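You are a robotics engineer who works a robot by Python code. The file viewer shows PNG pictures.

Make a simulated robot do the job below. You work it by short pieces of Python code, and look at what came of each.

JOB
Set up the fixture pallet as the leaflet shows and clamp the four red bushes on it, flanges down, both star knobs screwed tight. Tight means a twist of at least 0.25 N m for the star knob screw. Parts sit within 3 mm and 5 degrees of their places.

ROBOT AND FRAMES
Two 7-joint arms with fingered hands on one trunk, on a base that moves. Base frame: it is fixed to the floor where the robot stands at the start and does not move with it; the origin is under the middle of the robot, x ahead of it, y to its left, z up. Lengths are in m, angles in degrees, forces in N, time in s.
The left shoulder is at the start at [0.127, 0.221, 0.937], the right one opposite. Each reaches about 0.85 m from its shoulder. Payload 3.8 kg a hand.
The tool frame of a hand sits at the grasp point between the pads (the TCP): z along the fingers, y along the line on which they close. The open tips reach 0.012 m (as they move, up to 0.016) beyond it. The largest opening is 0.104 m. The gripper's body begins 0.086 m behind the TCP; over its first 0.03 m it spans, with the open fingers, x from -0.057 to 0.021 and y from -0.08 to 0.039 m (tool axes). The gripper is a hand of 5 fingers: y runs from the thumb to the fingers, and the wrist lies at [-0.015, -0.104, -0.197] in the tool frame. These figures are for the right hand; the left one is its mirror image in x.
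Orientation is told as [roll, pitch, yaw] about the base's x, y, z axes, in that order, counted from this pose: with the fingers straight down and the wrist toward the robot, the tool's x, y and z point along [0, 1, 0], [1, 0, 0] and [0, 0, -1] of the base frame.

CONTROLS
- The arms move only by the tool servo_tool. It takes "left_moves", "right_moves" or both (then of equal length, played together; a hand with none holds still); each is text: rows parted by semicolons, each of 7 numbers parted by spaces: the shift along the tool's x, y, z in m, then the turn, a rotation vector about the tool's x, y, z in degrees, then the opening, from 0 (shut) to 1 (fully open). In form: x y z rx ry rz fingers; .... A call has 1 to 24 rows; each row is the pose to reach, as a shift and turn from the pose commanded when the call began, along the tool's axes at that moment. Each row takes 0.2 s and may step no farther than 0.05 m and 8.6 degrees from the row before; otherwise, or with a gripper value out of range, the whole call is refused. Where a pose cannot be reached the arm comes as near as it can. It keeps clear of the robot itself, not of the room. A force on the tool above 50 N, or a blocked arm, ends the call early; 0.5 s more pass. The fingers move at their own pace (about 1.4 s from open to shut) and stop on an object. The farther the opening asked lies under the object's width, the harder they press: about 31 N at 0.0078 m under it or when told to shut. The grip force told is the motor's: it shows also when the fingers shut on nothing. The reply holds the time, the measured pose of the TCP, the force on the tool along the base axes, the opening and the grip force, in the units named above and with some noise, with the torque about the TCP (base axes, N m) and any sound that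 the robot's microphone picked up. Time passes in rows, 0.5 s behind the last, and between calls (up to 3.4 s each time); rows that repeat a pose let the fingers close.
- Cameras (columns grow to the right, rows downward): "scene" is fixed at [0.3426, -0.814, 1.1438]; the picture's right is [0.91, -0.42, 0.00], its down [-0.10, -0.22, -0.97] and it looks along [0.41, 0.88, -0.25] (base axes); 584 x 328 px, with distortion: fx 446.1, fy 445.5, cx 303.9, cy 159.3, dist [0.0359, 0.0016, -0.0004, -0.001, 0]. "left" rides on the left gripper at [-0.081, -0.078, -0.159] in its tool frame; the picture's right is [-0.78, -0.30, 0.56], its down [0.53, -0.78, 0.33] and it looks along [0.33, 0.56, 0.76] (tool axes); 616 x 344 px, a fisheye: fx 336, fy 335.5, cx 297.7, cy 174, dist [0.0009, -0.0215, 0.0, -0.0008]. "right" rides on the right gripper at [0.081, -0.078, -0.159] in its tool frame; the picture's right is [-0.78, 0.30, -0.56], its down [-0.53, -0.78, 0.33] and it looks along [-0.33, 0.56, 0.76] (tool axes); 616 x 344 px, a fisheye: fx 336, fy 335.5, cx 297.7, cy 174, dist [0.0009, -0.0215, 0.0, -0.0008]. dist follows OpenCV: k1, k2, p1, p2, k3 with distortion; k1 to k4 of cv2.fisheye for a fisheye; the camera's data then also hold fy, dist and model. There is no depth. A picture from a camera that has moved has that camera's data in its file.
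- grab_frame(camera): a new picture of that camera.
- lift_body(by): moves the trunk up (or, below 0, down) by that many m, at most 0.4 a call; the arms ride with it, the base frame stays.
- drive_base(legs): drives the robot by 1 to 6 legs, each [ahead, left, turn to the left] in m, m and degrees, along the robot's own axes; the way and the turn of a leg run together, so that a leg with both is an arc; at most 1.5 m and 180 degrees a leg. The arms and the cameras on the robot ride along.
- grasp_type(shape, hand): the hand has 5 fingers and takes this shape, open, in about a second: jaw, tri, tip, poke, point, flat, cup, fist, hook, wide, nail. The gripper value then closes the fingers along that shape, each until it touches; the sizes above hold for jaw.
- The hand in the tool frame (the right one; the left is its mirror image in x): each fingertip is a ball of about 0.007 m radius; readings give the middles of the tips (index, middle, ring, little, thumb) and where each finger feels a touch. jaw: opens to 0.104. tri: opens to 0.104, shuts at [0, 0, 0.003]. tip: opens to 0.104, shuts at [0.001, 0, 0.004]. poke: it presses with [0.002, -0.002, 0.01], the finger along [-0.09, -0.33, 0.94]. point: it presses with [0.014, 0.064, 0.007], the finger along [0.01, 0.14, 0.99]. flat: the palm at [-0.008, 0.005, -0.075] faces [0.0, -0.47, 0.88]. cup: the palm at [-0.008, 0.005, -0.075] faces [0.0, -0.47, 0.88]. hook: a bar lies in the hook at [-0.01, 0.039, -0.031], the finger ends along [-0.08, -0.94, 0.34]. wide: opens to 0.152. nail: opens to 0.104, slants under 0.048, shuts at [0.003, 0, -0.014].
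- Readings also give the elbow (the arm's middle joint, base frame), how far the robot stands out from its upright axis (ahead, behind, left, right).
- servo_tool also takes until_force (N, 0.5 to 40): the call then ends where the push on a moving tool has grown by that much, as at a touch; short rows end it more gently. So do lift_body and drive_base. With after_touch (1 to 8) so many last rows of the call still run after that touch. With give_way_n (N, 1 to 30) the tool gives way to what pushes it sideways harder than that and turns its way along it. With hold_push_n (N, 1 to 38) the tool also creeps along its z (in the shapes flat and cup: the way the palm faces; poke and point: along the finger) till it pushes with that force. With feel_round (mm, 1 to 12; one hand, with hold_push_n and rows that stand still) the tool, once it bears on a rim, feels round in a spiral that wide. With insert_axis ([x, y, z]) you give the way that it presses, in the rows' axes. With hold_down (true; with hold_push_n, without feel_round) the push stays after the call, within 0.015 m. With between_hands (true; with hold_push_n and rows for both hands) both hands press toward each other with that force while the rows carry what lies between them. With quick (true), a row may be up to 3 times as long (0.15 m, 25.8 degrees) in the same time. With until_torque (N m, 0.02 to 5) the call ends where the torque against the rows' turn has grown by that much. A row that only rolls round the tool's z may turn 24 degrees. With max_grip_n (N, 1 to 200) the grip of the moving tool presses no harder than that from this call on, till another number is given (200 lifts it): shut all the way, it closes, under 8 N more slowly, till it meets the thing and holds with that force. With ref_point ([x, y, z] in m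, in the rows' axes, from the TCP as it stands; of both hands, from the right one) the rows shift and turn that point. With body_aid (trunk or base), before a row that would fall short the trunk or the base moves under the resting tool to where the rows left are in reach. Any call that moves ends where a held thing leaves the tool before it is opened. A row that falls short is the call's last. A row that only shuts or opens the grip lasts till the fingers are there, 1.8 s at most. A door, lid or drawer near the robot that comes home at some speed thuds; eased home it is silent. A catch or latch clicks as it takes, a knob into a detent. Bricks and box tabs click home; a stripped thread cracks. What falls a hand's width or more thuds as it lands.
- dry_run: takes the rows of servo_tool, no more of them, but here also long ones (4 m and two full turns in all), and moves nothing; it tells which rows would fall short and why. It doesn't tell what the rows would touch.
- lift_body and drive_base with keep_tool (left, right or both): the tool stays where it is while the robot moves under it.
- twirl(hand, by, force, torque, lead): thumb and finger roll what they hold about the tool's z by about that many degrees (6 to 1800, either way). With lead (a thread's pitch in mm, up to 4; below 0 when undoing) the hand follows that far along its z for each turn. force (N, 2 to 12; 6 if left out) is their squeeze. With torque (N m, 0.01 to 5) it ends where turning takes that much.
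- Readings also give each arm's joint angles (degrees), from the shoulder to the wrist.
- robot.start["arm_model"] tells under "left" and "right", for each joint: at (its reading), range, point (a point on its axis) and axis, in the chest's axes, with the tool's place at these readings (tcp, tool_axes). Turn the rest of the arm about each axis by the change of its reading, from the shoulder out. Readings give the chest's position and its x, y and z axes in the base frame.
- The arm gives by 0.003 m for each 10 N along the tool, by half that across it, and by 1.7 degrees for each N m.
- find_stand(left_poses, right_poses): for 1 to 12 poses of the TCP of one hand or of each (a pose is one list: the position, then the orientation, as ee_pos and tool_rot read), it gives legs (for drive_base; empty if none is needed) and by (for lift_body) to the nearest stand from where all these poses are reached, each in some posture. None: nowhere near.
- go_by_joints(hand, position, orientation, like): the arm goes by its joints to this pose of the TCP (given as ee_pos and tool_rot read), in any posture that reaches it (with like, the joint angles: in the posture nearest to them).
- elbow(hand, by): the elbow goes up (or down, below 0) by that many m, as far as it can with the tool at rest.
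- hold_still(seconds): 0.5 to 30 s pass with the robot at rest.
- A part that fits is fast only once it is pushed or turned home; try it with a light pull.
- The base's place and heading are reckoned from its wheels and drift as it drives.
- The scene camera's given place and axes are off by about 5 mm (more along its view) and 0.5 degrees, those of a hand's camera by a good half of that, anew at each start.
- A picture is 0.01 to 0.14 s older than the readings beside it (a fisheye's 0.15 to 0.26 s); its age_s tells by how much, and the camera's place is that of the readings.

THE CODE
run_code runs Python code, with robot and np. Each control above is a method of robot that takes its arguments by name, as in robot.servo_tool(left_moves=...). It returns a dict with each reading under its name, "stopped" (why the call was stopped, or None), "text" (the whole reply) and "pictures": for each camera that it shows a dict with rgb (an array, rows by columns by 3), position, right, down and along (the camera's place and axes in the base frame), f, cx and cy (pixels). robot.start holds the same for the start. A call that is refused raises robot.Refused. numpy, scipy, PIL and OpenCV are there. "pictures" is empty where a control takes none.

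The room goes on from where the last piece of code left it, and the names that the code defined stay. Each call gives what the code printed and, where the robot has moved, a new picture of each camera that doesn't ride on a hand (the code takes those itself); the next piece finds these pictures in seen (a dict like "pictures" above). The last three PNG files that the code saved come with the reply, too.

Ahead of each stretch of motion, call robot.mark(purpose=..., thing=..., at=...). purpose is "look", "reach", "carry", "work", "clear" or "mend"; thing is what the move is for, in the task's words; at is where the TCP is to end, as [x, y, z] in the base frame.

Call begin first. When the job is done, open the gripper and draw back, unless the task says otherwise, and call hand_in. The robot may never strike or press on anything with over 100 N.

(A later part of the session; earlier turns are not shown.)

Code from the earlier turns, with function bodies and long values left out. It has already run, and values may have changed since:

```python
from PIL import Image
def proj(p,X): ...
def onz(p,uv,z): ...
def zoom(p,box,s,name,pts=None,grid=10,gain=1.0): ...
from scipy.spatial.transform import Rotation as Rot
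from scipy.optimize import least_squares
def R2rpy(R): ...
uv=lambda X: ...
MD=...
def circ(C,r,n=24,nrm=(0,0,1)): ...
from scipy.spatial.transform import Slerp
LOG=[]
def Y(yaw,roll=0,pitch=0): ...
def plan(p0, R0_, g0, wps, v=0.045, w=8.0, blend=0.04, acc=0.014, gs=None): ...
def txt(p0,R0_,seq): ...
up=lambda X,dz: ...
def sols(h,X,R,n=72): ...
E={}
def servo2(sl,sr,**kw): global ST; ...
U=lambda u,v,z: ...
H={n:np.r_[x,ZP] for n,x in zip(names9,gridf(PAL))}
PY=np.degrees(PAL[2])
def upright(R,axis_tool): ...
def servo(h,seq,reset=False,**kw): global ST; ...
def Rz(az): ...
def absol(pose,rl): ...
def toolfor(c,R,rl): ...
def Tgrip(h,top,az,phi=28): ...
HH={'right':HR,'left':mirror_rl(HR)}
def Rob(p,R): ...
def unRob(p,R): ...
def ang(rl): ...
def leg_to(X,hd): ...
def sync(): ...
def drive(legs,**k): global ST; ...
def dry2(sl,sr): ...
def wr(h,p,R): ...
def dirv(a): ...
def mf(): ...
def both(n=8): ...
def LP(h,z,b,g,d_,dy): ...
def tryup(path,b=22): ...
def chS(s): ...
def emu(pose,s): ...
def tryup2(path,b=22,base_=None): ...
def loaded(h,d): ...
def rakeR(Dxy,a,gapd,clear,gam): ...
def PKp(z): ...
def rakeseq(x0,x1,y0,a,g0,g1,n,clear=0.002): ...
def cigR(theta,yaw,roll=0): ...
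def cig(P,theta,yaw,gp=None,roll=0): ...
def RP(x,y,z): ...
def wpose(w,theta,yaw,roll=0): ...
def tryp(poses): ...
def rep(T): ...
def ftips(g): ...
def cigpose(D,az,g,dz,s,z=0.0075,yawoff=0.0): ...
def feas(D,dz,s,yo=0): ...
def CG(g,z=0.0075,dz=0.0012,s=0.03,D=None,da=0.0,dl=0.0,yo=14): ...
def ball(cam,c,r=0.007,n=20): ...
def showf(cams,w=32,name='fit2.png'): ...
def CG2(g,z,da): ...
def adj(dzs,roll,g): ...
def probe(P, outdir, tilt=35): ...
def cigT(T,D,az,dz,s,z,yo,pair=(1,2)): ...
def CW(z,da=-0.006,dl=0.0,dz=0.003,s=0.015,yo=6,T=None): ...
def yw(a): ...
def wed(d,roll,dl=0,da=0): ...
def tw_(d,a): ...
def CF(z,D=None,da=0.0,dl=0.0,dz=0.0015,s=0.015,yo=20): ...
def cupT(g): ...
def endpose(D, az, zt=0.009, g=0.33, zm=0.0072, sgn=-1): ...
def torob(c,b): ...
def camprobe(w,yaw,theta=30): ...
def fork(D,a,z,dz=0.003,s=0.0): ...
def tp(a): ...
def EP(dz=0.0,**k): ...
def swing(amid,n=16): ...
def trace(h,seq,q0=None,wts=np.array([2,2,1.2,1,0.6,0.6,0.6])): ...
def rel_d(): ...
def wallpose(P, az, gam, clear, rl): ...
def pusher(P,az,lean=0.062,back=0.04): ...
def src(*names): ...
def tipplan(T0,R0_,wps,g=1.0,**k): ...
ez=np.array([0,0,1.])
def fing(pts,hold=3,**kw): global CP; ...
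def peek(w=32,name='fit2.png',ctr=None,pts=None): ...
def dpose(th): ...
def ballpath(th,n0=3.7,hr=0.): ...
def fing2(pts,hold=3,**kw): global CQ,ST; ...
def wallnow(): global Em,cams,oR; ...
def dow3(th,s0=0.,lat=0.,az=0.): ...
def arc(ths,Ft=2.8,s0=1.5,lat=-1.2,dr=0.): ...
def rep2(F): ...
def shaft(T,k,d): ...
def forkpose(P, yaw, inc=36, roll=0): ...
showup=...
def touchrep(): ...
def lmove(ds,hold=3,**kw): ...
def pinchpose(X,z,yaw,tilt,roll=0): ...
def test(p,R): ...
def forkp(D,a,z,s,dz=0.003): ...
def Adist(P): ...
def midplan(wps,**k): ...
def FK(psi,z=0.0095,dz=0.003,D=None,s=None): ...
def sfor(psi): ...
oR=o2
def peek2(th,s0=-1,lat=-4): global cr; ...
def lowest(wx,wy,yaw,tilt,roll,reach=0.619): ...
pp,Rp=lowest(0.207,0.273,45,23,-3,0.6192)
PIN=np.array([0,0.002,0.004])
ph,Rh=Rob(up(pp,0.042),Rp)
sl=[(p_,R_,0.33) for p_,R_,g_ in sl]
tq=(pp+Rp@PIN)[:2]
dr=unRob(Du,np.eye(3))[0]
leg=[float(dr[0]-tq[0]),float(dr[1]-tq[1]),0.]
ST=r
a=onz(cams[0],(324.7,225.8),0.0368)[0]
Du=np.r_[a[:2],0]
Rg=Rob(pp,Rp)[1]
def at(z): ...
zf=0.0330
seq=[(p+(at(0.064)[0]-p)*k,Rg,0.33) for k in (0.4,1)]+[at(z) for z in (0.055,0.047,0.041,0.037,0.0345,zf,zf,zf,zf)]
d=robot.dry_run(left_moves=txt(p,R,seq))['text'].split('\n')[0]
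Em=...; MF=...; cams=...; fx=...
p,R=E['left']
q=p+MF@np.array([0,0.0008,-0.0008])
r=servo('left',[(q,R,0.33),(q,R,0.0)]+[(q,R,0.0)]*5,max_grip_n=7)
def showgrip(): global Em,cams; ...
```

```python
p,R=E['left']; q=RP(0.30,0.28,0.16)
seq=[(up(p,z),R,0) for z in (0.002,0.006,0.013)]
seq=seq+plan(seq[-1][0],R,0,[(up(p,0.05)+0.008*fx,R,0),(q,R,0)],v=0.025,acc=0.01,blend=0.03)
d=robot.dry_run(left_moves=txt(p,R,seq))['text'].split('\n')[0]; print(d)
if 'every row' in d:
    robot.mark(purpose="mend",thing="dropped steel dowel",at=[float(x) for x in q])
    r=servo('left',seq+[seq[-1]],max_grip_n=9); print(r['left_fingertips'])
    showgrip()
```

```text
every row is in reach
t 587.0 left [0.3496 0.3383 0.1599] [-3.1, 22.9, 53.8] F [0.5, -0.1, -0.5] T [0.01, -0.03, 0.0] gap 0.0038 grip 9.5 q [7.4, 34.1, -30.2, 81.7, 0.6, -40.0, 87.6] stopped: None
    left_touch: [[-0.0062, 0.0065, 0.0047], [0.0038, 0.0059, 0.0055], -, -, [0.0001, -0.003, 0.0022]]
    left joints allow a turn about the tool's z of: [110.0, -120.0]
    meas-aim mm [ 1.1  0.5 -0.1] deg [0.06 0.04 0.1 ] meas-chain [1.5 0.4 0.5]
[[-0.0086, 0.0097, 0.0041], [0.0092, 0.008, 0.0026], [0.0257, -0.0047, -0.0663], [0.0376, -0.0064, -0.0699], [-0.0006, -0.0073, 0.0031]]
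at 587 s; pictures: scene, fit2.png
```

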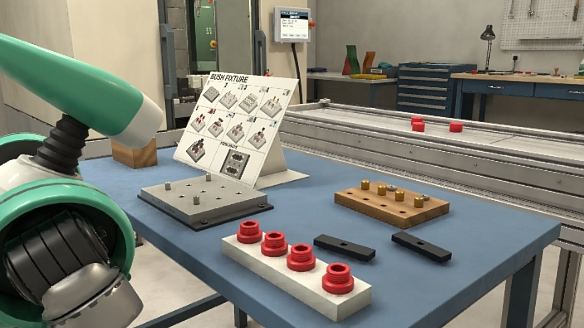

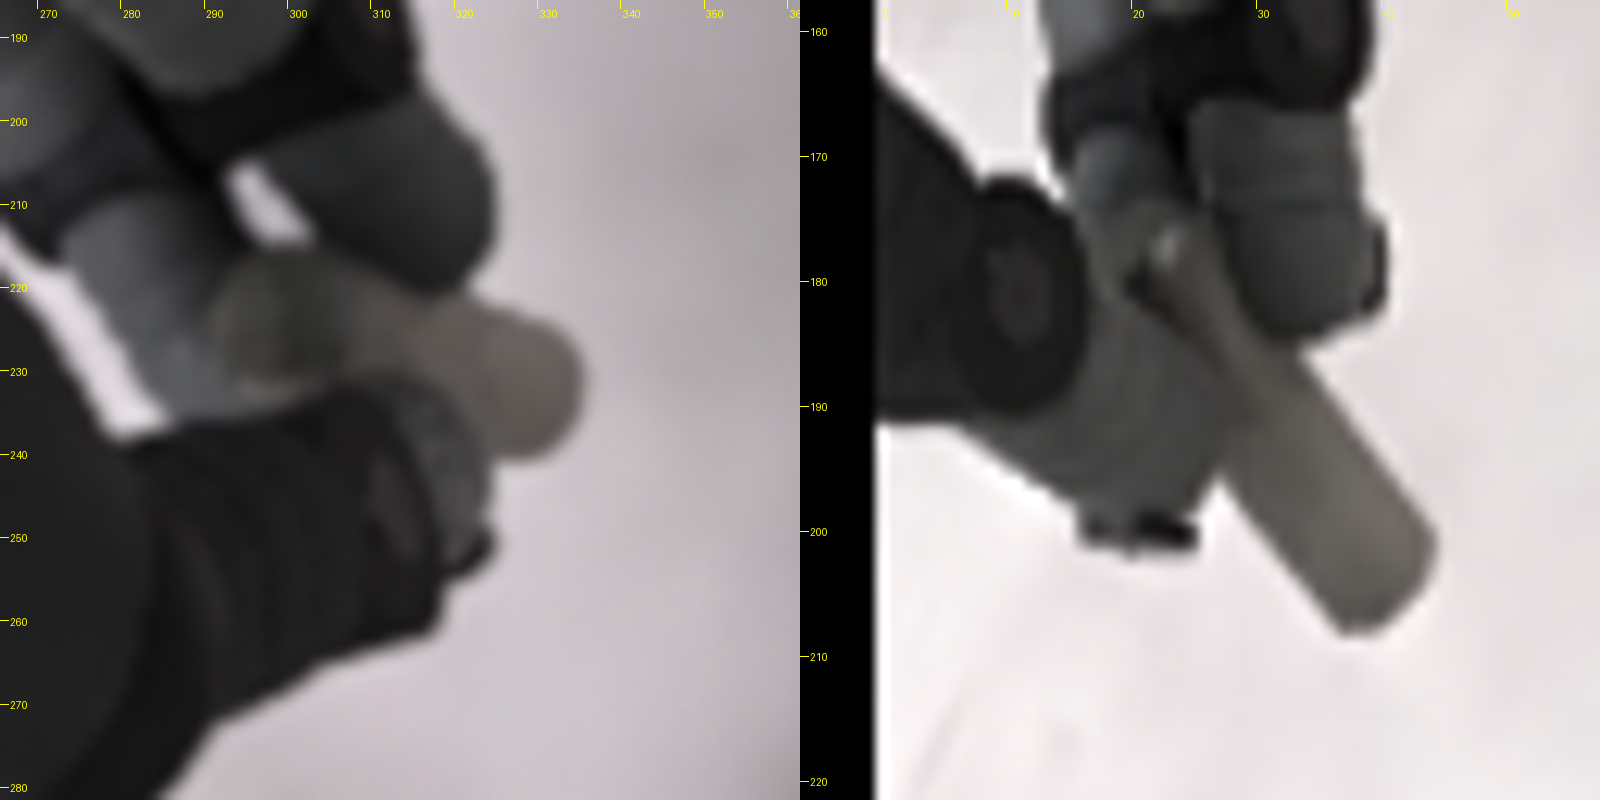

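```python
def dowelfit(cams,obs,x0=(0,0.003,-0.006,0,0),L=0.0375):
    # obs: per camera (top px, bottom px); gives top and bottom in the holding (left) tool's frame
    p,R=cams[0]['tool']
    def ends(x):
        a=np.array([x[3],x[4],1.]); a/=np.linalg.norm(a); return np.array(x[:3]),np.array(x[:3])+a*L
    def res(x):
        t,b=ends(x); a=(b-t)/L; out=[]
        for k,(c,(ut,ub)) in enumerate(zip(cams,obs)):
            w=1.0 if k==0 else 0.6
            if ut is not None: out+=list((proj(c,p+R@(t+a*0.0005))[0]-ut)*w)
            if ub is not None: out+=list((proj(c,p+R@(b-a*0.001))[0]-ub)*w)
        return np.array(out)
    s=least_squares(res,np.array(x0,float),x_scale=[.001]*3+[.03]*2); t,b=ends(s.x); print('top',(t*1000).round(1),'bottom',(b*1000).round(1),'tilt',np.degrees(np.arctan(s.x[3:])).round(1),'res',s.fun.round(1)); return t,b
def showheld(cams,t,b,ws=(40,28)):
    p,R=cams[0]['tool']; a=(b-t)/np.linalg.norm(b-t); cv_=Image.new('RGB',(800*len(cams),800))
    for i,c in enumerate(cams):
        u_=proj(c,p+R@(t+b)/2)[0].astype(int); w=ws[i]
        pts=proj(c,np.vstack([circ(p+R@(t+a*0.001),0.006,16,R@a),circ(p+R@(b-a*0.001),0.006,16,R@a)]))
        cv_.paste(zoom(c,(u_[0]-w,u_[1]-w,u_[0]+w,u_[1]+w),400/w,'fit2.png',gain=1.3,pts=pts),(800*i,0))
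    cv_.save('fit2.png')
dt,db=dowelfit(cams,[((299.5,224.5),(326.6,232)),((23.5,177.5),(39.2,202.7))]); showheld(cams,dt,db)
```

```text
top [1.5 5.5 0.3] bottom [ 2.7  8.7 37.7] tilt [1.8 4.9] res [ 0.3 -0.3 -0.2  0.1 -1.4  0.1  0.9  0.4]
at 587 s; pictures: fit2.png
```

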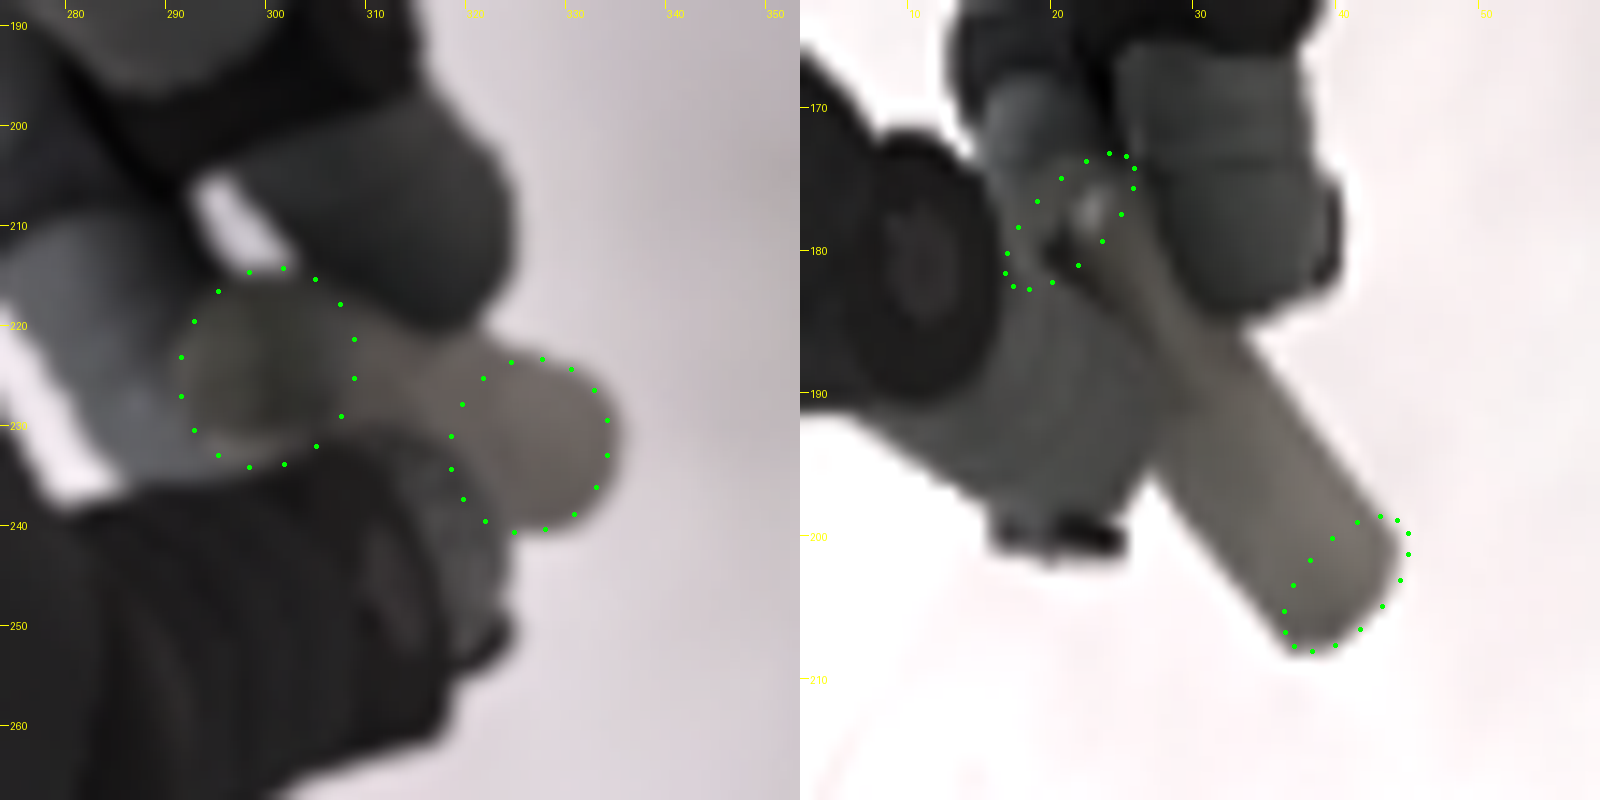

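```python
r0=LOG[0][2]; b0=r0['robot x, y, heading']; CHT=(Rz(-b0[2])@(np.array(r0['chest position'])-np.r_[b0[:2],0]),Rz(-b0[2])@np.array(r0['chest axes']).T); print(CHT[0],CHT[1].round(3))
print(MD['left']['rg'].T, MD['right']['rg'].T)
class hyp:
    def __init__(s,u,v,hd): s.a=(u,v,hd)
    def __enter__(s):
        global ST; s.old=ST; u,v,hd=s.a; X=U(u,v,0); n=dict(ST); n['robot x, y, heading']=[X[0],X[1],hd]
        n['chest position']=X+Rz(hd)@CHT[0]; n['chest axes']=(Rz(hd)@CHT[1]).T; ST=n
    def __exit__(s,*a):
        global ST; ST=s.old
def best(h,p,R,like,w=np.array([1,1,1,1,0.5,0.5,0.5]),mm=8):
    try: Q,El,mg=sols(h,p,R,180)
    except Exception: return None
    k=mg>mm
    if not k.any(): return None
    Q,El,mg=Q[k],El[k],mg[k]; i=np.argmin((((Q-like)*w)**2).sum(1)); return Q[i],mg[i],El[i]
def railat(C,gam,beta):
    d=np.r_[dirv(gam),0]; a=d*np.cos(np.radians(beta))-ez*np.sin(np.radians(beta)); n=d*np.sin(np.radians(beta))+ez*np.cos(np.radians(beta)); return np.array(C),np.c_[a,np.cross(n,a),n]
def midgrip(C,Rr,sgn=1,depth=0.010):
    z=-Rr[:,2]; x=sgn*Rr[:,0]; R=np.c_[x,np.cross(z,x),z]; return C+Rr[:,2]*(0.013-depth),R
LK=np.array([60,35,-55,119,55,-70,60]); RK=np.array([65,30,-80,110,35,-75,85])
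for stand_ in ((0.16,-0.12,36),(0.14,-0.12,25),(0.13,-0.10,17)):
  with hyp(*stand_):
    print(stand_)
    for nm,h,p,R in (('L h20','left',up(H['h20'],0.03),Y(PY)),('L h20 y0','left',up(H['h20'],0.03),Y(0)),('L far','left',up(H['h21'],0.016),Y(PY)),('L near','left',up(H['h01'],0.016),Y(PY)),('R far','right',up(H['h21'],0.016),Y(PY)),('R near','right',up(H['h01'],0.016),Y(PY))):
        b=best(h,p,R,LK if h=='left' else RK); print('  ',nm,None if b is None else (b[0].round(0),round(b[1]),uv(b[2]).round(2)))
    for beta in (40,55):
      for gam in (90,107,125):
        C,Rr=railat(U(0.52,-0.12,1.0),gam,beta); pl_,Rl_=midgrip(C,Rr); pr_,Rr_=toolfor(C,Rr,oR)
        bl=best('left',pl_,Rl_,LK); br=best('right',pr_,Rr_,RK)
        print('  ',beta,gam,None if bl is None else (bl[0].round(0),round(bl[1])),None if br is None else (br[0].round(0),round(br[1])),R2rpy(Rr_).round(0))
```

```text
[ 0.     -0.0005  1.1975] [[ 0.996 -0.001  0.094]
 [ 0.001  1.     0.   ]
 [-0.094  0.     0.996]]
[[ -66.  -23. -147.    2. -164. -115. -172.]
 [ 170.  147.  147.  144.  164.  115.  172.]] [[ -66.  -23. -147.    2. -164. -115. -172.]
 [ 170.  147.  147.  144.  164.  115.  172.]]
(0.16, -0.12, 36)
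   L h20 (array([ 56.,  11., -75.,  98.,  21., -81.,  60.]), 34, array([0.34, 0.2 , 1.02]))
   L h20 y0 (array([ 56.,  14., -73.,  99.,  29., -71.,  41.]), 37, array([0.33, 0.22, 1.02]))
   L far (array([ 53.,  20., -71., 102.,  22., -76.,  54.]), 39, array([0.31, 0.24, 1.01]))
   L near (array([ 47.,  31., -76., 124.,  15., -83.,  63.]), 20, array([0.26, 0.28, 1.  ]))
   R far (array([ 63.,  32., -83., 110.,  24., -93.,  95.]), 22, array([ 0.52, -0.37,  1.06]))
   R near (array([  59.,   28.,  -88.,  122.,   19., -106.,  105.]), 9, array([ 0.51, -0.35,  1.03]))
   40 90 (array([ 54.,  32., -60., 124.,  62., -60.,  55.]), 20) None [ 34.  46. -89.]
   40 107 (array([ 53.,  32., -63., 133.,  40., -66.,  81.]), 11) None [ 34.  46. -72.]
   40 125 None None [ 34.  46. -54.]
   55 90 (array([ 49.,  37., -59., 121.,  75., -46.,  48.]), 23) None [ 33.  31. -89.]
   55 107 (array([ 45.,  39., -61., 132.,  43., -47.,  81.]), 12) None [ 33.  31. -72.]
   55 125 None None [ 33.  31. -54.]
(0.14, -0.12, 25)
   L h20 (array([ 55.,  21., -71., 103.,  21., -82.,  63.]), 33, array([0.36, 0.21, 1.02]))
   L h20 y0 (array([ 55.,  26., -70., 104.,  29., -72.,  47.]), 40, array([0.35, 0.23, 1.02]))
   L far (array([ 51.,  31., -67., 107.,  22., -77.,  59.]), 37, array([0.33, 0.26, 1.02]))
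   L near (array([ 45.,  41., -73., 128.,  16., -84.,  69.]), 16, array([0.28, 0.3 , 1.02]))
   R far (array([ 65.,  18., -83.,  97.,  24., -88.,  86.]), 27, array([ 0.46, -0.36,  1.05]))
   R near (array([  60.,   18.,  -88.,  113.,   19., -100.,   96.]), 15, array([ 0.45, -0.36,  1.03]))
   40 90 (array([ 52.,  45., -56., 129.,  62., -56.,  61.]), 15) None [ 34.  46. -89.]
   40 107 None None [ 34.  46. -72.]
   40 125 None None [ 34.  46. -54.]
   55 90 (array([ 48.,  50., -57., 126.,  75., -39.,  54.]), 18) (array([ 114.,   33.,  -95.,  136.,   89., -107., -127.]), 8) [ 33.  31. -89.]
   55 107 None None [ 33.  31. -72.]
   55 125 None None [ 33.  31. -54.]
(0.13, -0.1, 17)
   L h20 (array([ 53.,  26., -68., 106.,  20., -85.,  67.]), 30, array([0.38, 0.23, 1.02]))
   L h20 y0 (array([ 53.,  31., -67., 107.,  27., -74.,  51.]), 37, array([0.37, 0.25, 1.02]))
   L far (array([ 50.,  38., -66., 111.,  22., -79.,  65.]), 33, array([0.35, 0.28, 1.03]))
   L near (array([ 44.,  45., -71., 130.,  15., -87.,  75.]), 14, array([0.32, 0.31, 1.02]))
   R far (array([ 66.,  12., -84.,  91.,  25., -83.,  80.]), 32, array([ 0.42, -0.35,  1.05]))
   R near (array([ 62.,  14., -89., 109.,  20., -96.,  91.]), 19, array([ 0.41, -0.37,  1.03]))
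   40 90 (array([ 51.,  52., -55., 133.,  57., -54.,  69.]), 11) None [ 34.  46. -89.]
   40 107 None None [ 34.  46. -72.]
   40 125 None None [ 34.  46. -54.]
   55 90 (array([ 45.,  57., -54., 130.,  68., -36.,  64.]), 14) (array([112.,  30., -94., 132., -95., 105.,  44.]), 10) [ 33.  31. -89.]
   55 107 None (array([ 106.,   39.,  -89.,  136., -104.,  102.,   23.]), 8) [ 33.  31. -72.]
   55 125 None None [ 33.  31. -54.]
at 587 s; pictures: none, as the robot has not moved
```

```python
print(HH['left'], ang(HH['left']))
def handB(C,gam,beta):
    C,Rr=railat(C,gam,beta); return midgrip(C,Rr),toolfor(C,Rr,oR),(C,Rr)
for stand_ in ((0.16,-0.12,36),(0.13,-0.12,28)):
  with hyp(*stand_):
    res=[]
    for u_ in (0.5,0.56):
     for v_ in (-0.05,0.03,0.11):
      for z_ in (0.93,):
       for beta in (45,55):
        for gam in (60,80,100,120,140):
            (pl_,Rl_),(pr_,Rr_),_=handB(U(u_,v_,z_),gam,beta)
            bl=best('left',pl_,Rl_,LK,mm=15); br=best('right',pr_,Rr_,RK,mm=15)
            if bl is not None and br is not None:
                res.append((np.abs(bl[0]-LK).sum()*0.5+np.abs(br[0]-RK).sum(),u_,v_,beta,gam,bl[0].round(0),br[0].round(0),uv(br[2]).round(2)))
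    res.sort(key=lambda x:x[0]); print(stand_,len(res))
    for x in res[:8]: print('  ',*x[1:])
```

```text
(array([ 0.0251, -0.006 ,  0.0595]), array([[ 0.4546, -0.8846,  0.1043],
       [-0.0472, -0.1408, -0.9889],
       [ 0.8895,  0.4446, -0.1058]])) (np.float64(27.07), np.float64(-2.71))
(0.16, -0.12, 36) 26
   0.56 0.03 45 100 [ 45.  53. -55. 115.  83. -42.  32.] [  99.   26.  -99.  127.   67.  -98. -124.] [ 0.56 -0.33  1.21]
   0.56 0.03 45 80 [ 47.  42. -50. 100. 100. -61.   4.] [ 106.   15. -104.  118.   81.  -98. -101.] [ 0.55 -0.27  1.24]
   0.56 0.11 45 100 [ 43.  60. -51. 108. 101. -44.  14.] [  96.   12.  -96.  110.   68. -100. -126.] [ 0.55 -0.25  1.2 ]
   0.56 -0.05 45 60 [ 53.  23. -53.  86. 100. -75.  -6.] [ 109.   20. -107.  124.   90.  -99.  -82.] [ 0.56 -0.3   1.25]
   0.5 0.03 45 60 [ 47.  41. -50.  99. 108. -75. -10.] [ 108.    0. -104.  112.   96.  -99.  -75.] [ 0.53 -0.2   1.25]
   0.5 0.03 45 80 [ 42.  53. -51. 113. 102. -55.   6.] [ 108.    8. -103.  123.   86.  -99.  -91.] [ 0.55 -0.24  1.25]
   0.56 0.03 45 60 [ 53.  30. -50.  83. 105. -80. -14.] [ 108.    6. -105.  107.   92.  -99.  -85.] [ 0.54 -0.23  1.25]
   0.5 -0.05 55 60 [ 47.  31. -54.  96. 109. -72.  -4.] [ 112.   12. -106.  121.  104.  -99.  -81.] [ 0.55 -0.26  1.27]
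(0.13, -0.12, 28) 29
   0.56 0.03 45 100 [ 45.  61. -56. 115.  86. -36.  34.] [  92.   20.  -93.  117.   62.  -99. -136.] [ 0.5  -0.35  1.18]
   0.56 -0.05 45 80 [ 47.  42. -53. 103.  92. -53.  16.] [ 103.   25. -102.  125.   73.  -99. -113.] [ 0.5  -0.37  1.22]
   0.5 -0.05 45 60 [ 46.  40. -51. 103. 102. -68.  -1.] [ 108.   10. -104.  122.   90.  -99.  -82.] [ 0.5  -0.3   1.25]
   0.5 0.03 45 100 [ 45.  73. -62. 127.  84. -28.  39.] [  97.   16.  -97.  124.   67. -100. -124.] [ 0.5  -0.33  1.2 ]
   0.56 -0.05 45 60 [ 52.  30. -50.  87. 101. -73.  -6.] [ 107.   14. -105.  115.   86.  -99.  -93.] [ 0.5  -0.32  1.25]
   0.56 -0.05 55 100 [ 44.  52. -59. 114.  79. -30.  43.] [ 105.   27. -102.  123.   72.  -99. -139.] [ 0.5  -0.39  1.23]
   0.56 0.03 45 80 [ 46.  50. -49. 100. 104. -56.   3.] [ 101.   10. -100.  109.   75. -100. -113.] [ 0.5  -0.29  1.22]
   0.5 0.03 45 80 [ 41.  62. -51. 114. 108. -49.   4.] [ 105.    5. -102.  116.   81.  -99. -102.] [ 0.49 -0.27  1.24]
at 587 s; pictures: none, as the robot has not moved
```

```python
for stand_ in ((0.16,-0.12,36),(0.12,-0.12,25)):
  with hyp(*stand_):
    res=[]
    for u_ in (0.5,0.56,0.62):
     for v_ in (-0.2,-0.12,-0.04,0.04,0.12):
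      for z_ in (0.95,):
       for beta in (55,70):
        for gam in (120,140,160,180):
            (pl_,Rl_),(pr_,Rr_),_=handB(U(u_,v_,z_),gam,beta)
            bl=best('left',pl_,Rl_,LK,mm=12); br=best('right',pr_,Rr_,RK,mm=12)
            if bl is not None and br is not None:
                res.append((np.abs(bl[0]-LK).sum()*0.7+np.abs(br[0]-RK).sum(),u_,v_,beta,gam,bl[0].round(0),br[0].round(0),uv(bl[2]).round(2),uv(br[2]).round(2)))
    res.sort(key=lambda x:x[0]); print(stand_,len(res))
    for x in res[:8]: print('  ',*x[1:])
    for u_,v_,z_ in ((0.5,-0.2,1.0),(0.6,-0.3,1.0),(0.55,0.1,0.98)):
      for yaw in (17,60,100):
        p,R=Tgrip('right',U(u_,v_,z_),yaw,32); b=best('right',p,R,RK); print('carry',u_,v_,yaw,None if b is None else (b[0].round(0),round(b[1])))
```

```text
(0.16, -0.12, 36) 38
   0.62 0.04 55 160 [ 38.  40. -62. 128.  -5. -69. 130.] [ 72.  38. -66. 114.  53. -89. 141.] [0.21 0.31 1.  ] [ 0.54 -0.39  1.11]
   0.62 0.12 55 180 [ 40.  42. -62. 127. -10. -84. 142.] [ 75.  23. -66.  94.  58. -81. 117.] [0.21 0.31 1.01] [ 0.55 -0.32  1.11]
   0.62 0.04 55 180 [ 43.  28. -70. 123. -16. -95. 142.] [ 74.  39. -66. 107.  63. -79. 116.] [0.25 0.26 0.99] [ 0.54 -0.4   1.12]
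   0.62 0.12 55 160 [ 37.  54. -55. 128.   3. -57. 130.] [ 74.  22. -67. 101.  48. -92. 141.] [0.16 0.35 1.04] [ 0.55 -0.31  1.1 ]
   0.62 0.12 70 180 [ 34.  45. -65. 126. -28. -74. 159.] [ 75.  21. -69. 102.  42. -88. 121.] [0.18 0.32 1.  ] [ 0.55 -0.3   1.1 ]
   0.62 0.04 70 180 [ 38.  32. -73. 122. -33. -84. 157.] [ 72.  36. -66. 116.  46. -87. 120.] [0.22 0.27 0.98] [ 0.54 -0.38  1.11]
   0.62 0.04 70 160 [ 32.  44. -63. 126. -23. -55. 149.] [  72.   30.  -67.  117.   38. -103.  140.] [0.18 0.31 1.  ] [ 0.54 -0.35  1.1 ]
   0.62 -0.04 55 140 [ 39.  35. -61. 123.   7. -55. 113.] [ 66.  49. -60. 128.  51. -99. 160.] [0.22 0.29 0.99] [ 0.51 -0.45  1.1 ]
carry 0.5 -0.2 17 None
carry 0.5 -0.2 60 None
carry 0.5 -0.2 100 (array([ 82.,  87., -82., 126., 131., -66., -26.]), 18)
carry 0.6 -0.3 17 None
carry 0.6 -0.3 60 (array([ 78., 106., -81., 119., 132., -52., -17.]), 25)
carry 0.6 -0.3 100 (array([ 67.,  84., -64.,  99., 134., -84., -42.]), 30)
carry 0.55 0.1 17 (array([ 68.,  25., -76., 123.,  24., -90., 116.]), 21)
carry 0.55 0.1 60 (array([ 70.,  36., -72., 114.,  60., -54.,  63.]), 30)
carry 0.55 0.1 100 (array([ 69.,  23., -64.,  87.,  98., -68.,  -1.]), 46)
(0.12, -0.12, 25) 56
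   0.62 -0.04 55 160 [ 41.  34. -64. 124. -11. -80. 136.] [ 74.  36. -66. 106.  58. -83. 126.] [0.27 0.27 0.99] [ 0.45 -0.45  1.11]
   0.62 -0.04 55 140 [ 38.  44. -56. 124.   6. -55. 120.] [ 71.  33. -64. 111.  48. -95. 149.] [0.24 0.31 1.01] [ 0.45 -0.44  1.1 ]
   0.62 -0.04 70 160 [ 35.  38. -66. 123. -27. -68. 153.] [ 73.  31. -67. 112.  41. -93. 128.] [0.24 0.28 0.99] [ 0.45 -0.43  1.1 ]
   0.62 0.04 55 160 [ 39.  50. -59. 128.  -4. -70. 138.] [ 76.  21. -68.  95.  54. -85. 129.] [0.23 0.33 1.03] [ 0.47 -0.38  1.11]
   0.62 -0.12 55 140 [ 41.  30. -62. 119.  -2. -64. 121.] [ 71.  49. -64. 119.  55. -89. 145.] [0.28 0.25 0.98] [ 0.41 -0.51  1.12]
   0.62 -0.04 70 180 [ 40.  24. -73. 115. -34. -95. 159.] [ 74.  35. -66. 109.  51. -79. 106.] [0.28 0.22 0.97] [ 0.45 -0.45  1.11]
   0.62 0.04 70 180 [ 35.  38. -66. 123. -31. -87. 159.] [ 75.  20. -68.  98.  46. -81. 109.] [0.24 0.28 0.99] [ 0.47 -0.37  1.11]
   0.62 0.04 55 180 [ 43.  37. -65. 124. -13. -96. 147.] [ 78.  20. -68.  86.  64. -77. 103.] [0.27 0.28 1.  ] [ 0.47 -0.37  1.12]
carry 0.5 -0.2 17 None
carry 0.5 -0.2 60 (array([ 75.,  82., -75., 130., 109., -45.,  13.]), 14)
carry 0.5 -0.2 100 (array([ 64.,  59., -57., 107., 120., -80., -22.]), 35)
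carry 0.6 -0.3 17 (array([ 63.,  94., -65., 129.,  76., -37.,  61.]), 15)
carry 0.6 -0.3 60 (array([ 66.,  78., -62., 103., 122., -60., -11.]), 41)
carry 0.6 -0.3 100 (array([ 69.,  54., -56.,  77., 120., -98., -40.]), 17)
carry 0.55 0.1 17 (array([ 69.,  14., -76., 109.,  26., -80., 106.]), 35)
carry 0.55 0.1 60 (array([ 72.,  19., -72.,  95.,  68., -54.,  46.]), 42)
carry 0.55 0.1 100 (array([ 74.,   2., -63.,  60.,  99., -76., -15.]), 25)
at 587 s; pictures: none, as the robot has not moved
```

```python
p,R=E['left']
XB=U(-0.17,-0.15,0); leg=leg_to(XB,28); print(leg)
pl_r=unRob(*E['left'])[0]
robot.mark(purpose="mend",thing="dropped steel dowel",at=[float(x) for x in XB+Rz(28)@pl_r])
r=robot.servo_tool(left_moves='0 0 0 0 0 0 0',max_grip_n=6); ST=r; print(r['left_gripper_force'],r['right_gripper_force'],r['left_finger_gap'])
r=drive([leg]); print(r['left_gripper_force'],r['right_gripper_force'],r['left_finger_gap'],r.get('left_touch'))
robot.mark(purpose="mend",thing="dropped steel dowel",at=[float(x) for x in up(E['left'][0],0.34)])
r=robot.lift_body(by=0.34); ST=r; sync(); print(r['text'])
```

```text
[-0.2741059508315164, -0.12307150734340437, 18.2]
6.2 27.7 0.003
t 590.0 [-0.1118, -0.1885, 28.1] [-0.1625 -0.147   0.    ] None F [-0.1, -0.2, -0.5] [-0.1, -1.2, -3.1] out [0.452, 0.333, 0.449, 0.357]
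6.2 28.0 0.0045 [[-0.0054, 0.0081, 0.0039], [0.0044, 0.0057, 0.0042], None, None, [0.0004, -0.0036, 0.0021]]
time_s: 591.5
left_ee_pos: [0.023, 0.1946, 0.2409]
left_tool_rot: [-3.2, 23.0, 71.6]
left_force: [-0.2, 0.2, -1.0]
left_ft_torque: [0.03, -0.01, 0.02]
left_finger_gap: 0.0045
left_gripper_force: 5.6
left_shape: tri
left_fingertips: [[-0.0073, 0.0101, 0.0045], [0.0084, 0.0082, 0.0041], [0.0257, -0.0047, -0.0663], [0.0376, -0.0064, -0.0699], [-0.0005, -0.0088, 0.0032]]
left_touch: [[-0.0059, 0.0065, 0.0039], [0.0034, 0.0059, 0.004], -, -, [0.0001, -0.0022, 0.0023]]
left_joint angles: [8.4, 29.8, -34.5, 68.0, 4.3, -36.6, 84.2]
left_elbow: [-0.2097, 0.1552, 0.7227]
right_ee_pos: [0.2077, 0.0269, 0.2632]
right_tool_rot: [32.6, 8.0, 41.2]
right_force: [0.3, -0.5, -2.8]
right_ft_torque: [0.03, -0.05, 0.03]
right_finger_gap: 0.0129
right_gripper_force: 28.2
right_shape: tri
right_fingertips: [[0.0099, 0.0141, 0.0032], [-0.0088, 0.0116, 0.0042], [-0.0261, -0.0037, -0.0659], [-0.0369, -0.0051, -0.0719], [0.0001, -0.0149, 0.0026]]
right_touch: [[0.0093, 0.0116, 0.0031], [-0.0101, 0.0097, 0.0051], -, -, [-0.0016, -0.0153, 0.0018]]
right_joint angles: [33.2, 5.0, -61.2, 37.2, 111.9, -6.2, -44.2]
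right_elbow: [0.1559, -0.2989, 0.7005]
right hand out of reach, approached as far as the arm can: row 1
trunk travel left (down, up): [-0.085, 0.371]
robot x, y, heading: [-0.1116, -0.1882, 28.1]
stands out: [0.451, 0.333, 0.427, 0.355]
chest position: [-0.0494, -0.1597, 0.9974]
chest axes: [[0.8263, 0.4412, -0.3502], [-0.471, 0.8821, 0.0], [0.3089, 0.165, 0.9367]]
at 592 s; pictures: scene
```

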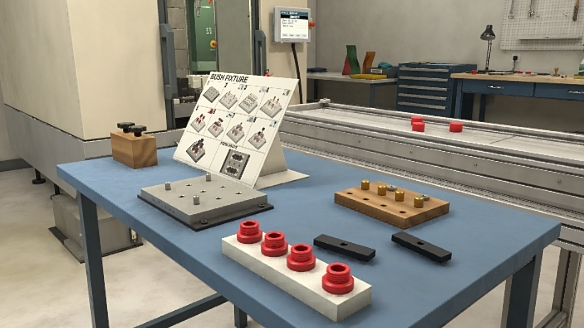

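```python
hd=28.1
cB,RB=absol(E['right'],oR); print('B axis',unRob(cB,RB)[1][:,0])
C_,Rr=railat(RP(0.43,-0.27,0.70),hd+180+35,85); prT,RrT=toolfor(C_,Rr,oR); print(unRob(prT,RrT)[0],R2rpy(RrT))
axd=(db-dt)/np.linalg.norm(db-dt)
RlT=upright(Y(20),axd); plT=RP(0.45,0.0,0.70); print(R2rpy(RlT))
pl_,Rl_=E['left']; pr_,Rr_=E['right']
sl=plan(pl_,Rl_,0,[(RP(0.40,0.2,0.48),Slerp([0,1],Rot.from_matrix([Rl_,RlT]))(0.55).as_matrix(),0),(plT,RlT,0)],v=0.045,blend=0.15)
sr=plan(pr_,Rr_,0,[(RP(0.43,-0.12,0.45),Slerp([0,1],Rot.from_matrix([Rr_,RrT]))(0.4).as_matrix(),0),(prT,RrT,0)],v=0.045,blend=0.15)
print(len(sl),len(sr))
for (q,m),s in zip(trace('left',sl),sl): print('L',q.round(0),round(m))
for (q,m),s in zip(trace('right',sr),sr): print('R',q.round(0),round(m),uv(s[0]).round(2))
dry2(sl,sr)
```

```text
B axis [-0.2088 -0.0511 -0.9766]
[ 0.4373 -0.2644  0.7658] [32.8231  0.5846 64.0664]
[-1.7716  4.9092 19.9241]
15 16
L [  8.  31. -34.  71.   4. -38.  83.] 54
L [  6.  33. -33.  79.   4. -42.  81.] 56
L [  4.  35. -31.  88.   4. -47.  78.] 56
L [  3.  38. -30.  97.   5. -52.  74.] 47
L [  2.  39. -28. 105.   5. -56.  69.] 39
L [  3.  40. -28. 112.   6. -61.  65.] 32
L [  4.  39. -27. 117.   6. -66.  60.] 27
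L [  7.  38. -28. 122.   7. -72.  56.] 22
L [ 11.  35. -29. 126.   6. -78.  52.] 18
L [ 15.  31. -32. 129.   5. -84.  49.] 15
L [ 21.  26. -35. 130.   4. -91.  46.] 14
L [ 26.  21. -38. 130.   3. -96.  43.] 14
L [  32.   16.  -40.  129.    2. -101.   40.] 14
L [  36.   12.  -42.  128.    2. -104.   39.] 11
L [  38.   11.  -43.  127.    2. -106.   38.] 9
R [ 34.   9. -65.  43.  93.  -5. -21.] 32 [ 0.21 -0.04  0.27]
R [ 30.  14. -59.  54.  66. -10.   1.] 37 [ 0.22 -0.06  0.29]
R [ 28.  21. -55.  66.  59. -16.   7.] 44 [ 0.23 -0.08  0.32]
R [ 26.  28. -52.  75.  60. -21.   7.] 51 [ 0.24 -0.11  0.36]
R [ 24.  34. -48.  83.  63. -25.   5.] 57 [ 0.26 -0.13  0.39]
R [ 23.  39. -44.  90.  66. -30.   3.] 54 [ 0.27 -0.16  0.42]
R [ 21.  44. -39.  97.  70. -34.   2.] 47 [ 0.28 -0.18  0.46]
R [ 19.  49. -34. 102.  75. -38.  -0.] 42 [ 0.29 -0.2   0.5 ]
R [ 17.  54. -28. 107.  80. -42.  -2.] 37 [ 0.29 -0.22  0.53]
R [ 15.  58. -22. 111.  85. -45.  -3.] 33 [ 0.3  -0.24  0.57]
R [ 12.  62. -15. 114.  91. -49.  -5.] 30 [ 0.3  -0.26  0.61]
R [  9.  65.  -6. 116.  96. -54.  -6.] 28 [ 0.3  -0.27  0.65]
R [  6.  65.   4. 117. 100. -61.  -7.] 27 [ 0.31 -0.29  0.69]
R [  6.  66.  11. 117. 105. -67.  -8.] 27 [ 0.31 -0.31  0.73]
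R [  6.  67.  14. 117. 107. -70.  -9.] 27 [ 0.32 -0.32  0.75]
R [  7.  67.  16. 116. 109. -73.  -9.] 28 [ 0.32 -0.32  0.77]
every row is in reach
at 592 s; pictures: scene
```

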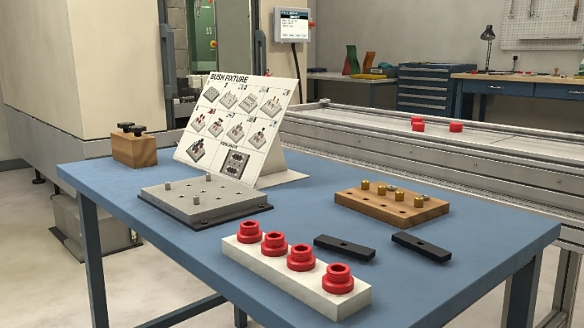

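```python
plT=RP(0.46,0.06,0.68)
sl=plan(pl_,Rl_,0,[(RP(0.40,0.22,0.48),Slerp([0,1],Rot.from_matrix([Rl_,RlT]))(0.55).as_matrix(),0),(plT,RlT,0)],v=0.045,blend=0.15)
if dry2(sl,sr):
    robot.mark(purpose="mend",thing="dropped steel dowel",at=[float(x) for x in up(plT,0.255)])
    r=servo2(sl,sr)
    r=robot.lift_body(by=0.255); ST=r; sync(); print(r['text'])
```

```text
every row is in reach
t 595.8 left [0.2646 0.0816 0.681 ] [-1.8, 4.9, 20.2] F [-0.2, 0.9, 0.2] T [0.0, 0.0, 0.03] gap 0.0033 grip 5.7 q [43.0, 31.3, -44.1, 131.2, 18.7, -97.1, 48.6] stopped: None
    left_touch: [[-0.0051, 0.0077, 0.0039], [0.0042, 0.0061, 0.0044], -, -, [-0.0005, -0.0028, 0.0021]]
    left joints allow a turn about the tool's z of: [240.0, -30.0]
    right joints allow a turn about the tool's z of: [190.0, -150.0]
t 595.8 right [ 0.3989 -0.2163  0.7656] [33.0, 0.5, 63.5] F [0.5, 0.8, -1.6] T [0.04, 0.01, 0.02] gap 0.0133 grip 27.6 q [117.9, 94.8, -106.9, 116.4, 128.3, -55.2, -19.0] stopped: None
    right_touch: [[0.0102, 0.012, 0.0028], [-0.0083, 0.0102, 0.0061], -, -, [-0.0003, -0.0155, 0.0014]]
    left joints allow a turn about the tool's z of: [240.0, -30.0]
    right joints allow a turn about the tool's z of: [190.0, -150.0]
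time_s: 599.6
left_ee_pos: [0.265, 0.082, 0.9358]
left_tool_rot: [-1.5, 5.0, 20.2]
left_force: [-1.2, 0.7, 0.0]
left_ft_torque: [0.0, -0.01, -0.03]
left_finger_gap: 0.0033
left_gripper_force: 5.3
left_shape: tri
left_fingertips: [[-0.0093, 0.0101, 0.004], [0.0084, 0.0082, 0.0041], [0.0257, -0.0047, -0.0663], [0.0376, -0.0064, -0.0699], [-0.0005, -0.0088, 0.0032]]
left_touch: [[-0.0051, 0.0071, 0.0041], [0.0032, 0.006, 0.0042], -, -, [0.0005, -0.0028, 0.002]]
left_joint angles: [26.6, 21.2, -37.9, 111.4, 15.8, -88.6, 36.0]
left_elbow: [-0.1227, 0.1571, 1.0248]
right_ee_pos: [0.3981, -0.2152, 1.02]
right_tool_rot: [32.8, 0.5, 63.7]
right_force: [0.0, 0.2, -2.8]
right_ft_torque: [0.01, 0.0, 0.0]
right_finger_gap: 0.0134
right_gripper_force: 27.7
right_shape: tri
right_fingertips: [[0.0092, 0.014, 0.0026], [-0.0081, 0.0115, 0.0023], [-0.0261, -0.0037, -0.0659], [-0.0369, -0.0051, -0.0719], [0.0004, -0.0153, 0.0036]]
right_touch: [[0.0086, 0.012, 0.0031], [-0.0087, 0.0103, 0.0061], -, -, [-0.0012, -0.0163, 0.0031]]
right_joint angles: [56.3, 75.6, -62.7, 96.2, 124.1, -58.5, -20.4]
right_elbow: [0.2151, -0.5793, 1.2208]
trunk travel left (down, up): [-0.34, 0.116]
robot x, y, heading: [-0.1116, -0.1882, 28.1]
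stands out: [0.518, 0.333, 0.38, 0.563]
chest position: [-0.1303, -0.2015, 1.2685]
chest axes: [[0.8815, 0.4707, -0.038], [-0.4711, 0.8821, 0.0003], [0.0336, 0.0176, 0.9993]]
at 600 s; pictures: scene
```

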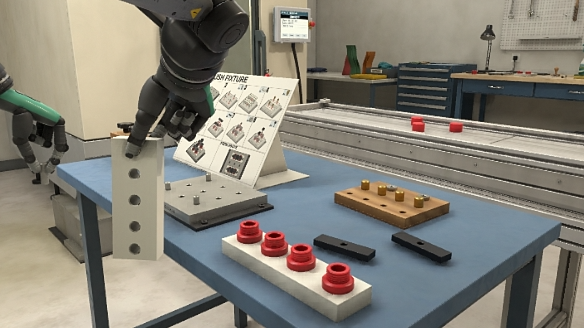

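```python
b0=ST['robot x, y, heading']; CHT=(Rz(-b0[2])@(np.array(ST['chest position'])-np.r_[b0[:2],0]),Rz(-b0[2])@np.array(ST['chest axes']).T)
for stand_ in ((0.14,-0.12,28),(0.14,-0.15,28)):
  with hyp(*stand_):
    print(stand_)
    for nm,h,p,R in (('L h20','left',up(H['h20'],0.03),RlT),('L far','left',up(H['h21'],0.016),Y(PY)),('L near','left',up(H['h01'],0.016),Y(PY))):
        b=best(h,p,R,LK); print('  ',nm,None if b is None else (b[0].round(0),round(b[1]),uv(b[2]).round(2),b[2][2].round(2)))
    for C,gam,beta in ((U(0.60,-0.06,0.96),150,55),(U(0.58,-0.06,0.96),150,55),(U(0.60,-0.06,0.96),160,50),(U(0.60,-0.10,0.96),140,55),(U(0.60,-0.02,0.96),150,55)):
        (pl_,Rl_),(pr_,Rr_),_=handB(C,gam,beta)
        bl=best('left',pl_,Rl_,LK); br=best('right',pr_,Rr_,RK)
        print('  ',uv(C).round(2),gam,beta,None if bl is None else (bl[0].round(0),round(bl[1]),bl[2][2].round(2)),None if br is None else (br[0].round(0),round(br[1])))
    print(uv(RP(*unRob_l)) if 'unRob_l' in globals() else '')
print(unRob(*E['left'])[0],unRob(*E['right'])[0],uv(H['h20']))
```

```text
(0.14, -0.12, 28)
   L h20 (array([ 50.,  14., -73.,  85.,  22., -72.,  62.]), 37, array([0.32, 0.18, 1.08]), np.float64(1.08))
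   L far (array([ 46.,  25., -71.,  92.,  18., -65.,  57.]), 48, array([0.29, 0.23, 1.07]), np.float64(1.07))
   L near (array([ 39.,  36., -76., 113.,  11., -72.,  67.]), 31, array([0.24, 0.27, 1.07]), np.float64(1.07))
   [ 0.6  -0.06  0.96] 150 55 (array([ 32.,  36., -68., 118., -14., -62., 134.]), 26, np.float64(1.05)) (array([ 63.,  44., -70., 116.,  48., -81., 143.]), 28)
   [ 0.58 -0.06  0.96] 150 55 (array([ 33.,  38., -70., 122., -16., -64., 137.]), 22, np.float64(1.06)) (array([ 62.,  45., -70., 120.,  47., -83., 145.]), 24)
   [ 0.6  -0.06  0.96] 160 50 (array([ 38.,  30., -72., 117., -14., -80., 137.]), 27, np.float64(1.05)) (array([ 64.,  46., -70., 110.,  59., -72., 128.]), 34)
   [ 0.6  -0.1   0.96] 140 55 (array([ 32.,  33., -66., 116.,  -8., -54., 125.]), 28, np.float64(1.05)) (array([ 64.,  51., -72., 122.,  47., -84., 153.]), 19)
   [ 0.6  -0.02  0.96] 150 55 (array([ 32.,  43., -66., 120., -11., -58., 135.]), 24, np.float64(1.07)) (array([ 65.,  36., -71., 111.,  46., -84., 144.]), 28)

(0.14, -0.15, 28)
   L h20 (array([ 50.,  19., -73.,  88.,  24., -71.,  61.]), 42, array([0.32, 0.18, 1.08]), np.float64(1.08))
   L far (array([ 46.,  29., -71.,  93.,  21., -63.,  55.]), 51, array([0.28, 0.22, 1.08]), np.float64(1.08))
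   L near (array([ 38.,  41., -74., 115.,  12., -69.,  66.]), 29, array([0.23, 0.26, 1.08]), np.float64(1.08))
   [ 0.6  -0.06  0.96] 150 55 (array([ 33.,  41., -67., 120., -12., -59., 136.]), 24, np.float64(1.07)) (array([ 64.,  38., -71., 112.,  46., -83., 144.]), 28)
   [ 0.58 -0.06  0.96] 150 55 (array([ 31.,  43., -67., 124., -14., -60., 137.]), 20, np.float64(1.07)) (array([ 63.,  39., -71., 116.,  45., -85., 147.]), 25)
   [ 0.6  -0.06  0.96] 160 50 (array([ 37.,  35., -70., 119., -12., -76., 137.]), 25, np.float64(1.06)) (array([ 65.,  41., -70., 107.,  57., -74., 130.]), 37)
   [ 0.6  -0.1   0.96] 140 55 (array([ 33.,  38., -65., 117.,  -6., -51., 126.]), 27, np.float64(1.06)) (array([ 63.,  44., -70., 119.,  45., -87., 154.]), 18)
   [ 0.6  -0.02  0.96] 150 55 (array([ 30.,  48., -62., 121.,  -9., -54., 135.]), 23, np.float64(1.08)) (array([ 65.,  30., -72., 107.,  44., -85., 145.]), 27)

[0.4595 0.061  0.9358] [ 0.4369 -0.2639  1.02  ] [ 0.6232 -0.0869  0.8261]
at 600 s; pictures: none, as the robot has not moved
```

```python
XB=U(0.14,-0.14,0); leg=leg_to(XB,28); print(leg)
robot.mark(purpose="carry",thing="steel dowel",at=[float(x) for x in XB+Rz(28)@unRob(*E['left'])[0]])
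r=drive([leg]); r=robot.hold_still(seconds=0.5); ST=r
cams=both(8)
pts=lambda c: np.vstack([proj(c,circ(H[n],0.0066,10)) for n in H])
a=zoom(cams[0],(0,0,616,344),2.5,'both.png',pts=pts(cams[0]),grid=50); b=zoom(cams[1],(0,0,616,344),2.5,'fit2.png',pts=pts(cams[1]),grid=50)
print(list(H))
```

```text
[0.298134642657332, -0.050236085569900286, -0.10000000000000142]
t 602.6 [0.1711, -0.1003, 28.1] [ 0.1338 -0.1464  0.    ] None F [0.1, 0.5, -0.7] [-1.0, 0.4, -2.7] out [0.517, 0.351, 0.38, 0.562]
['h00', 'h01', 'h02', 'h10', 'h11', 'h12', 'h20', 'h21', 'h22']
at 603 s; pictures: scene, both.png, fit2.png
```

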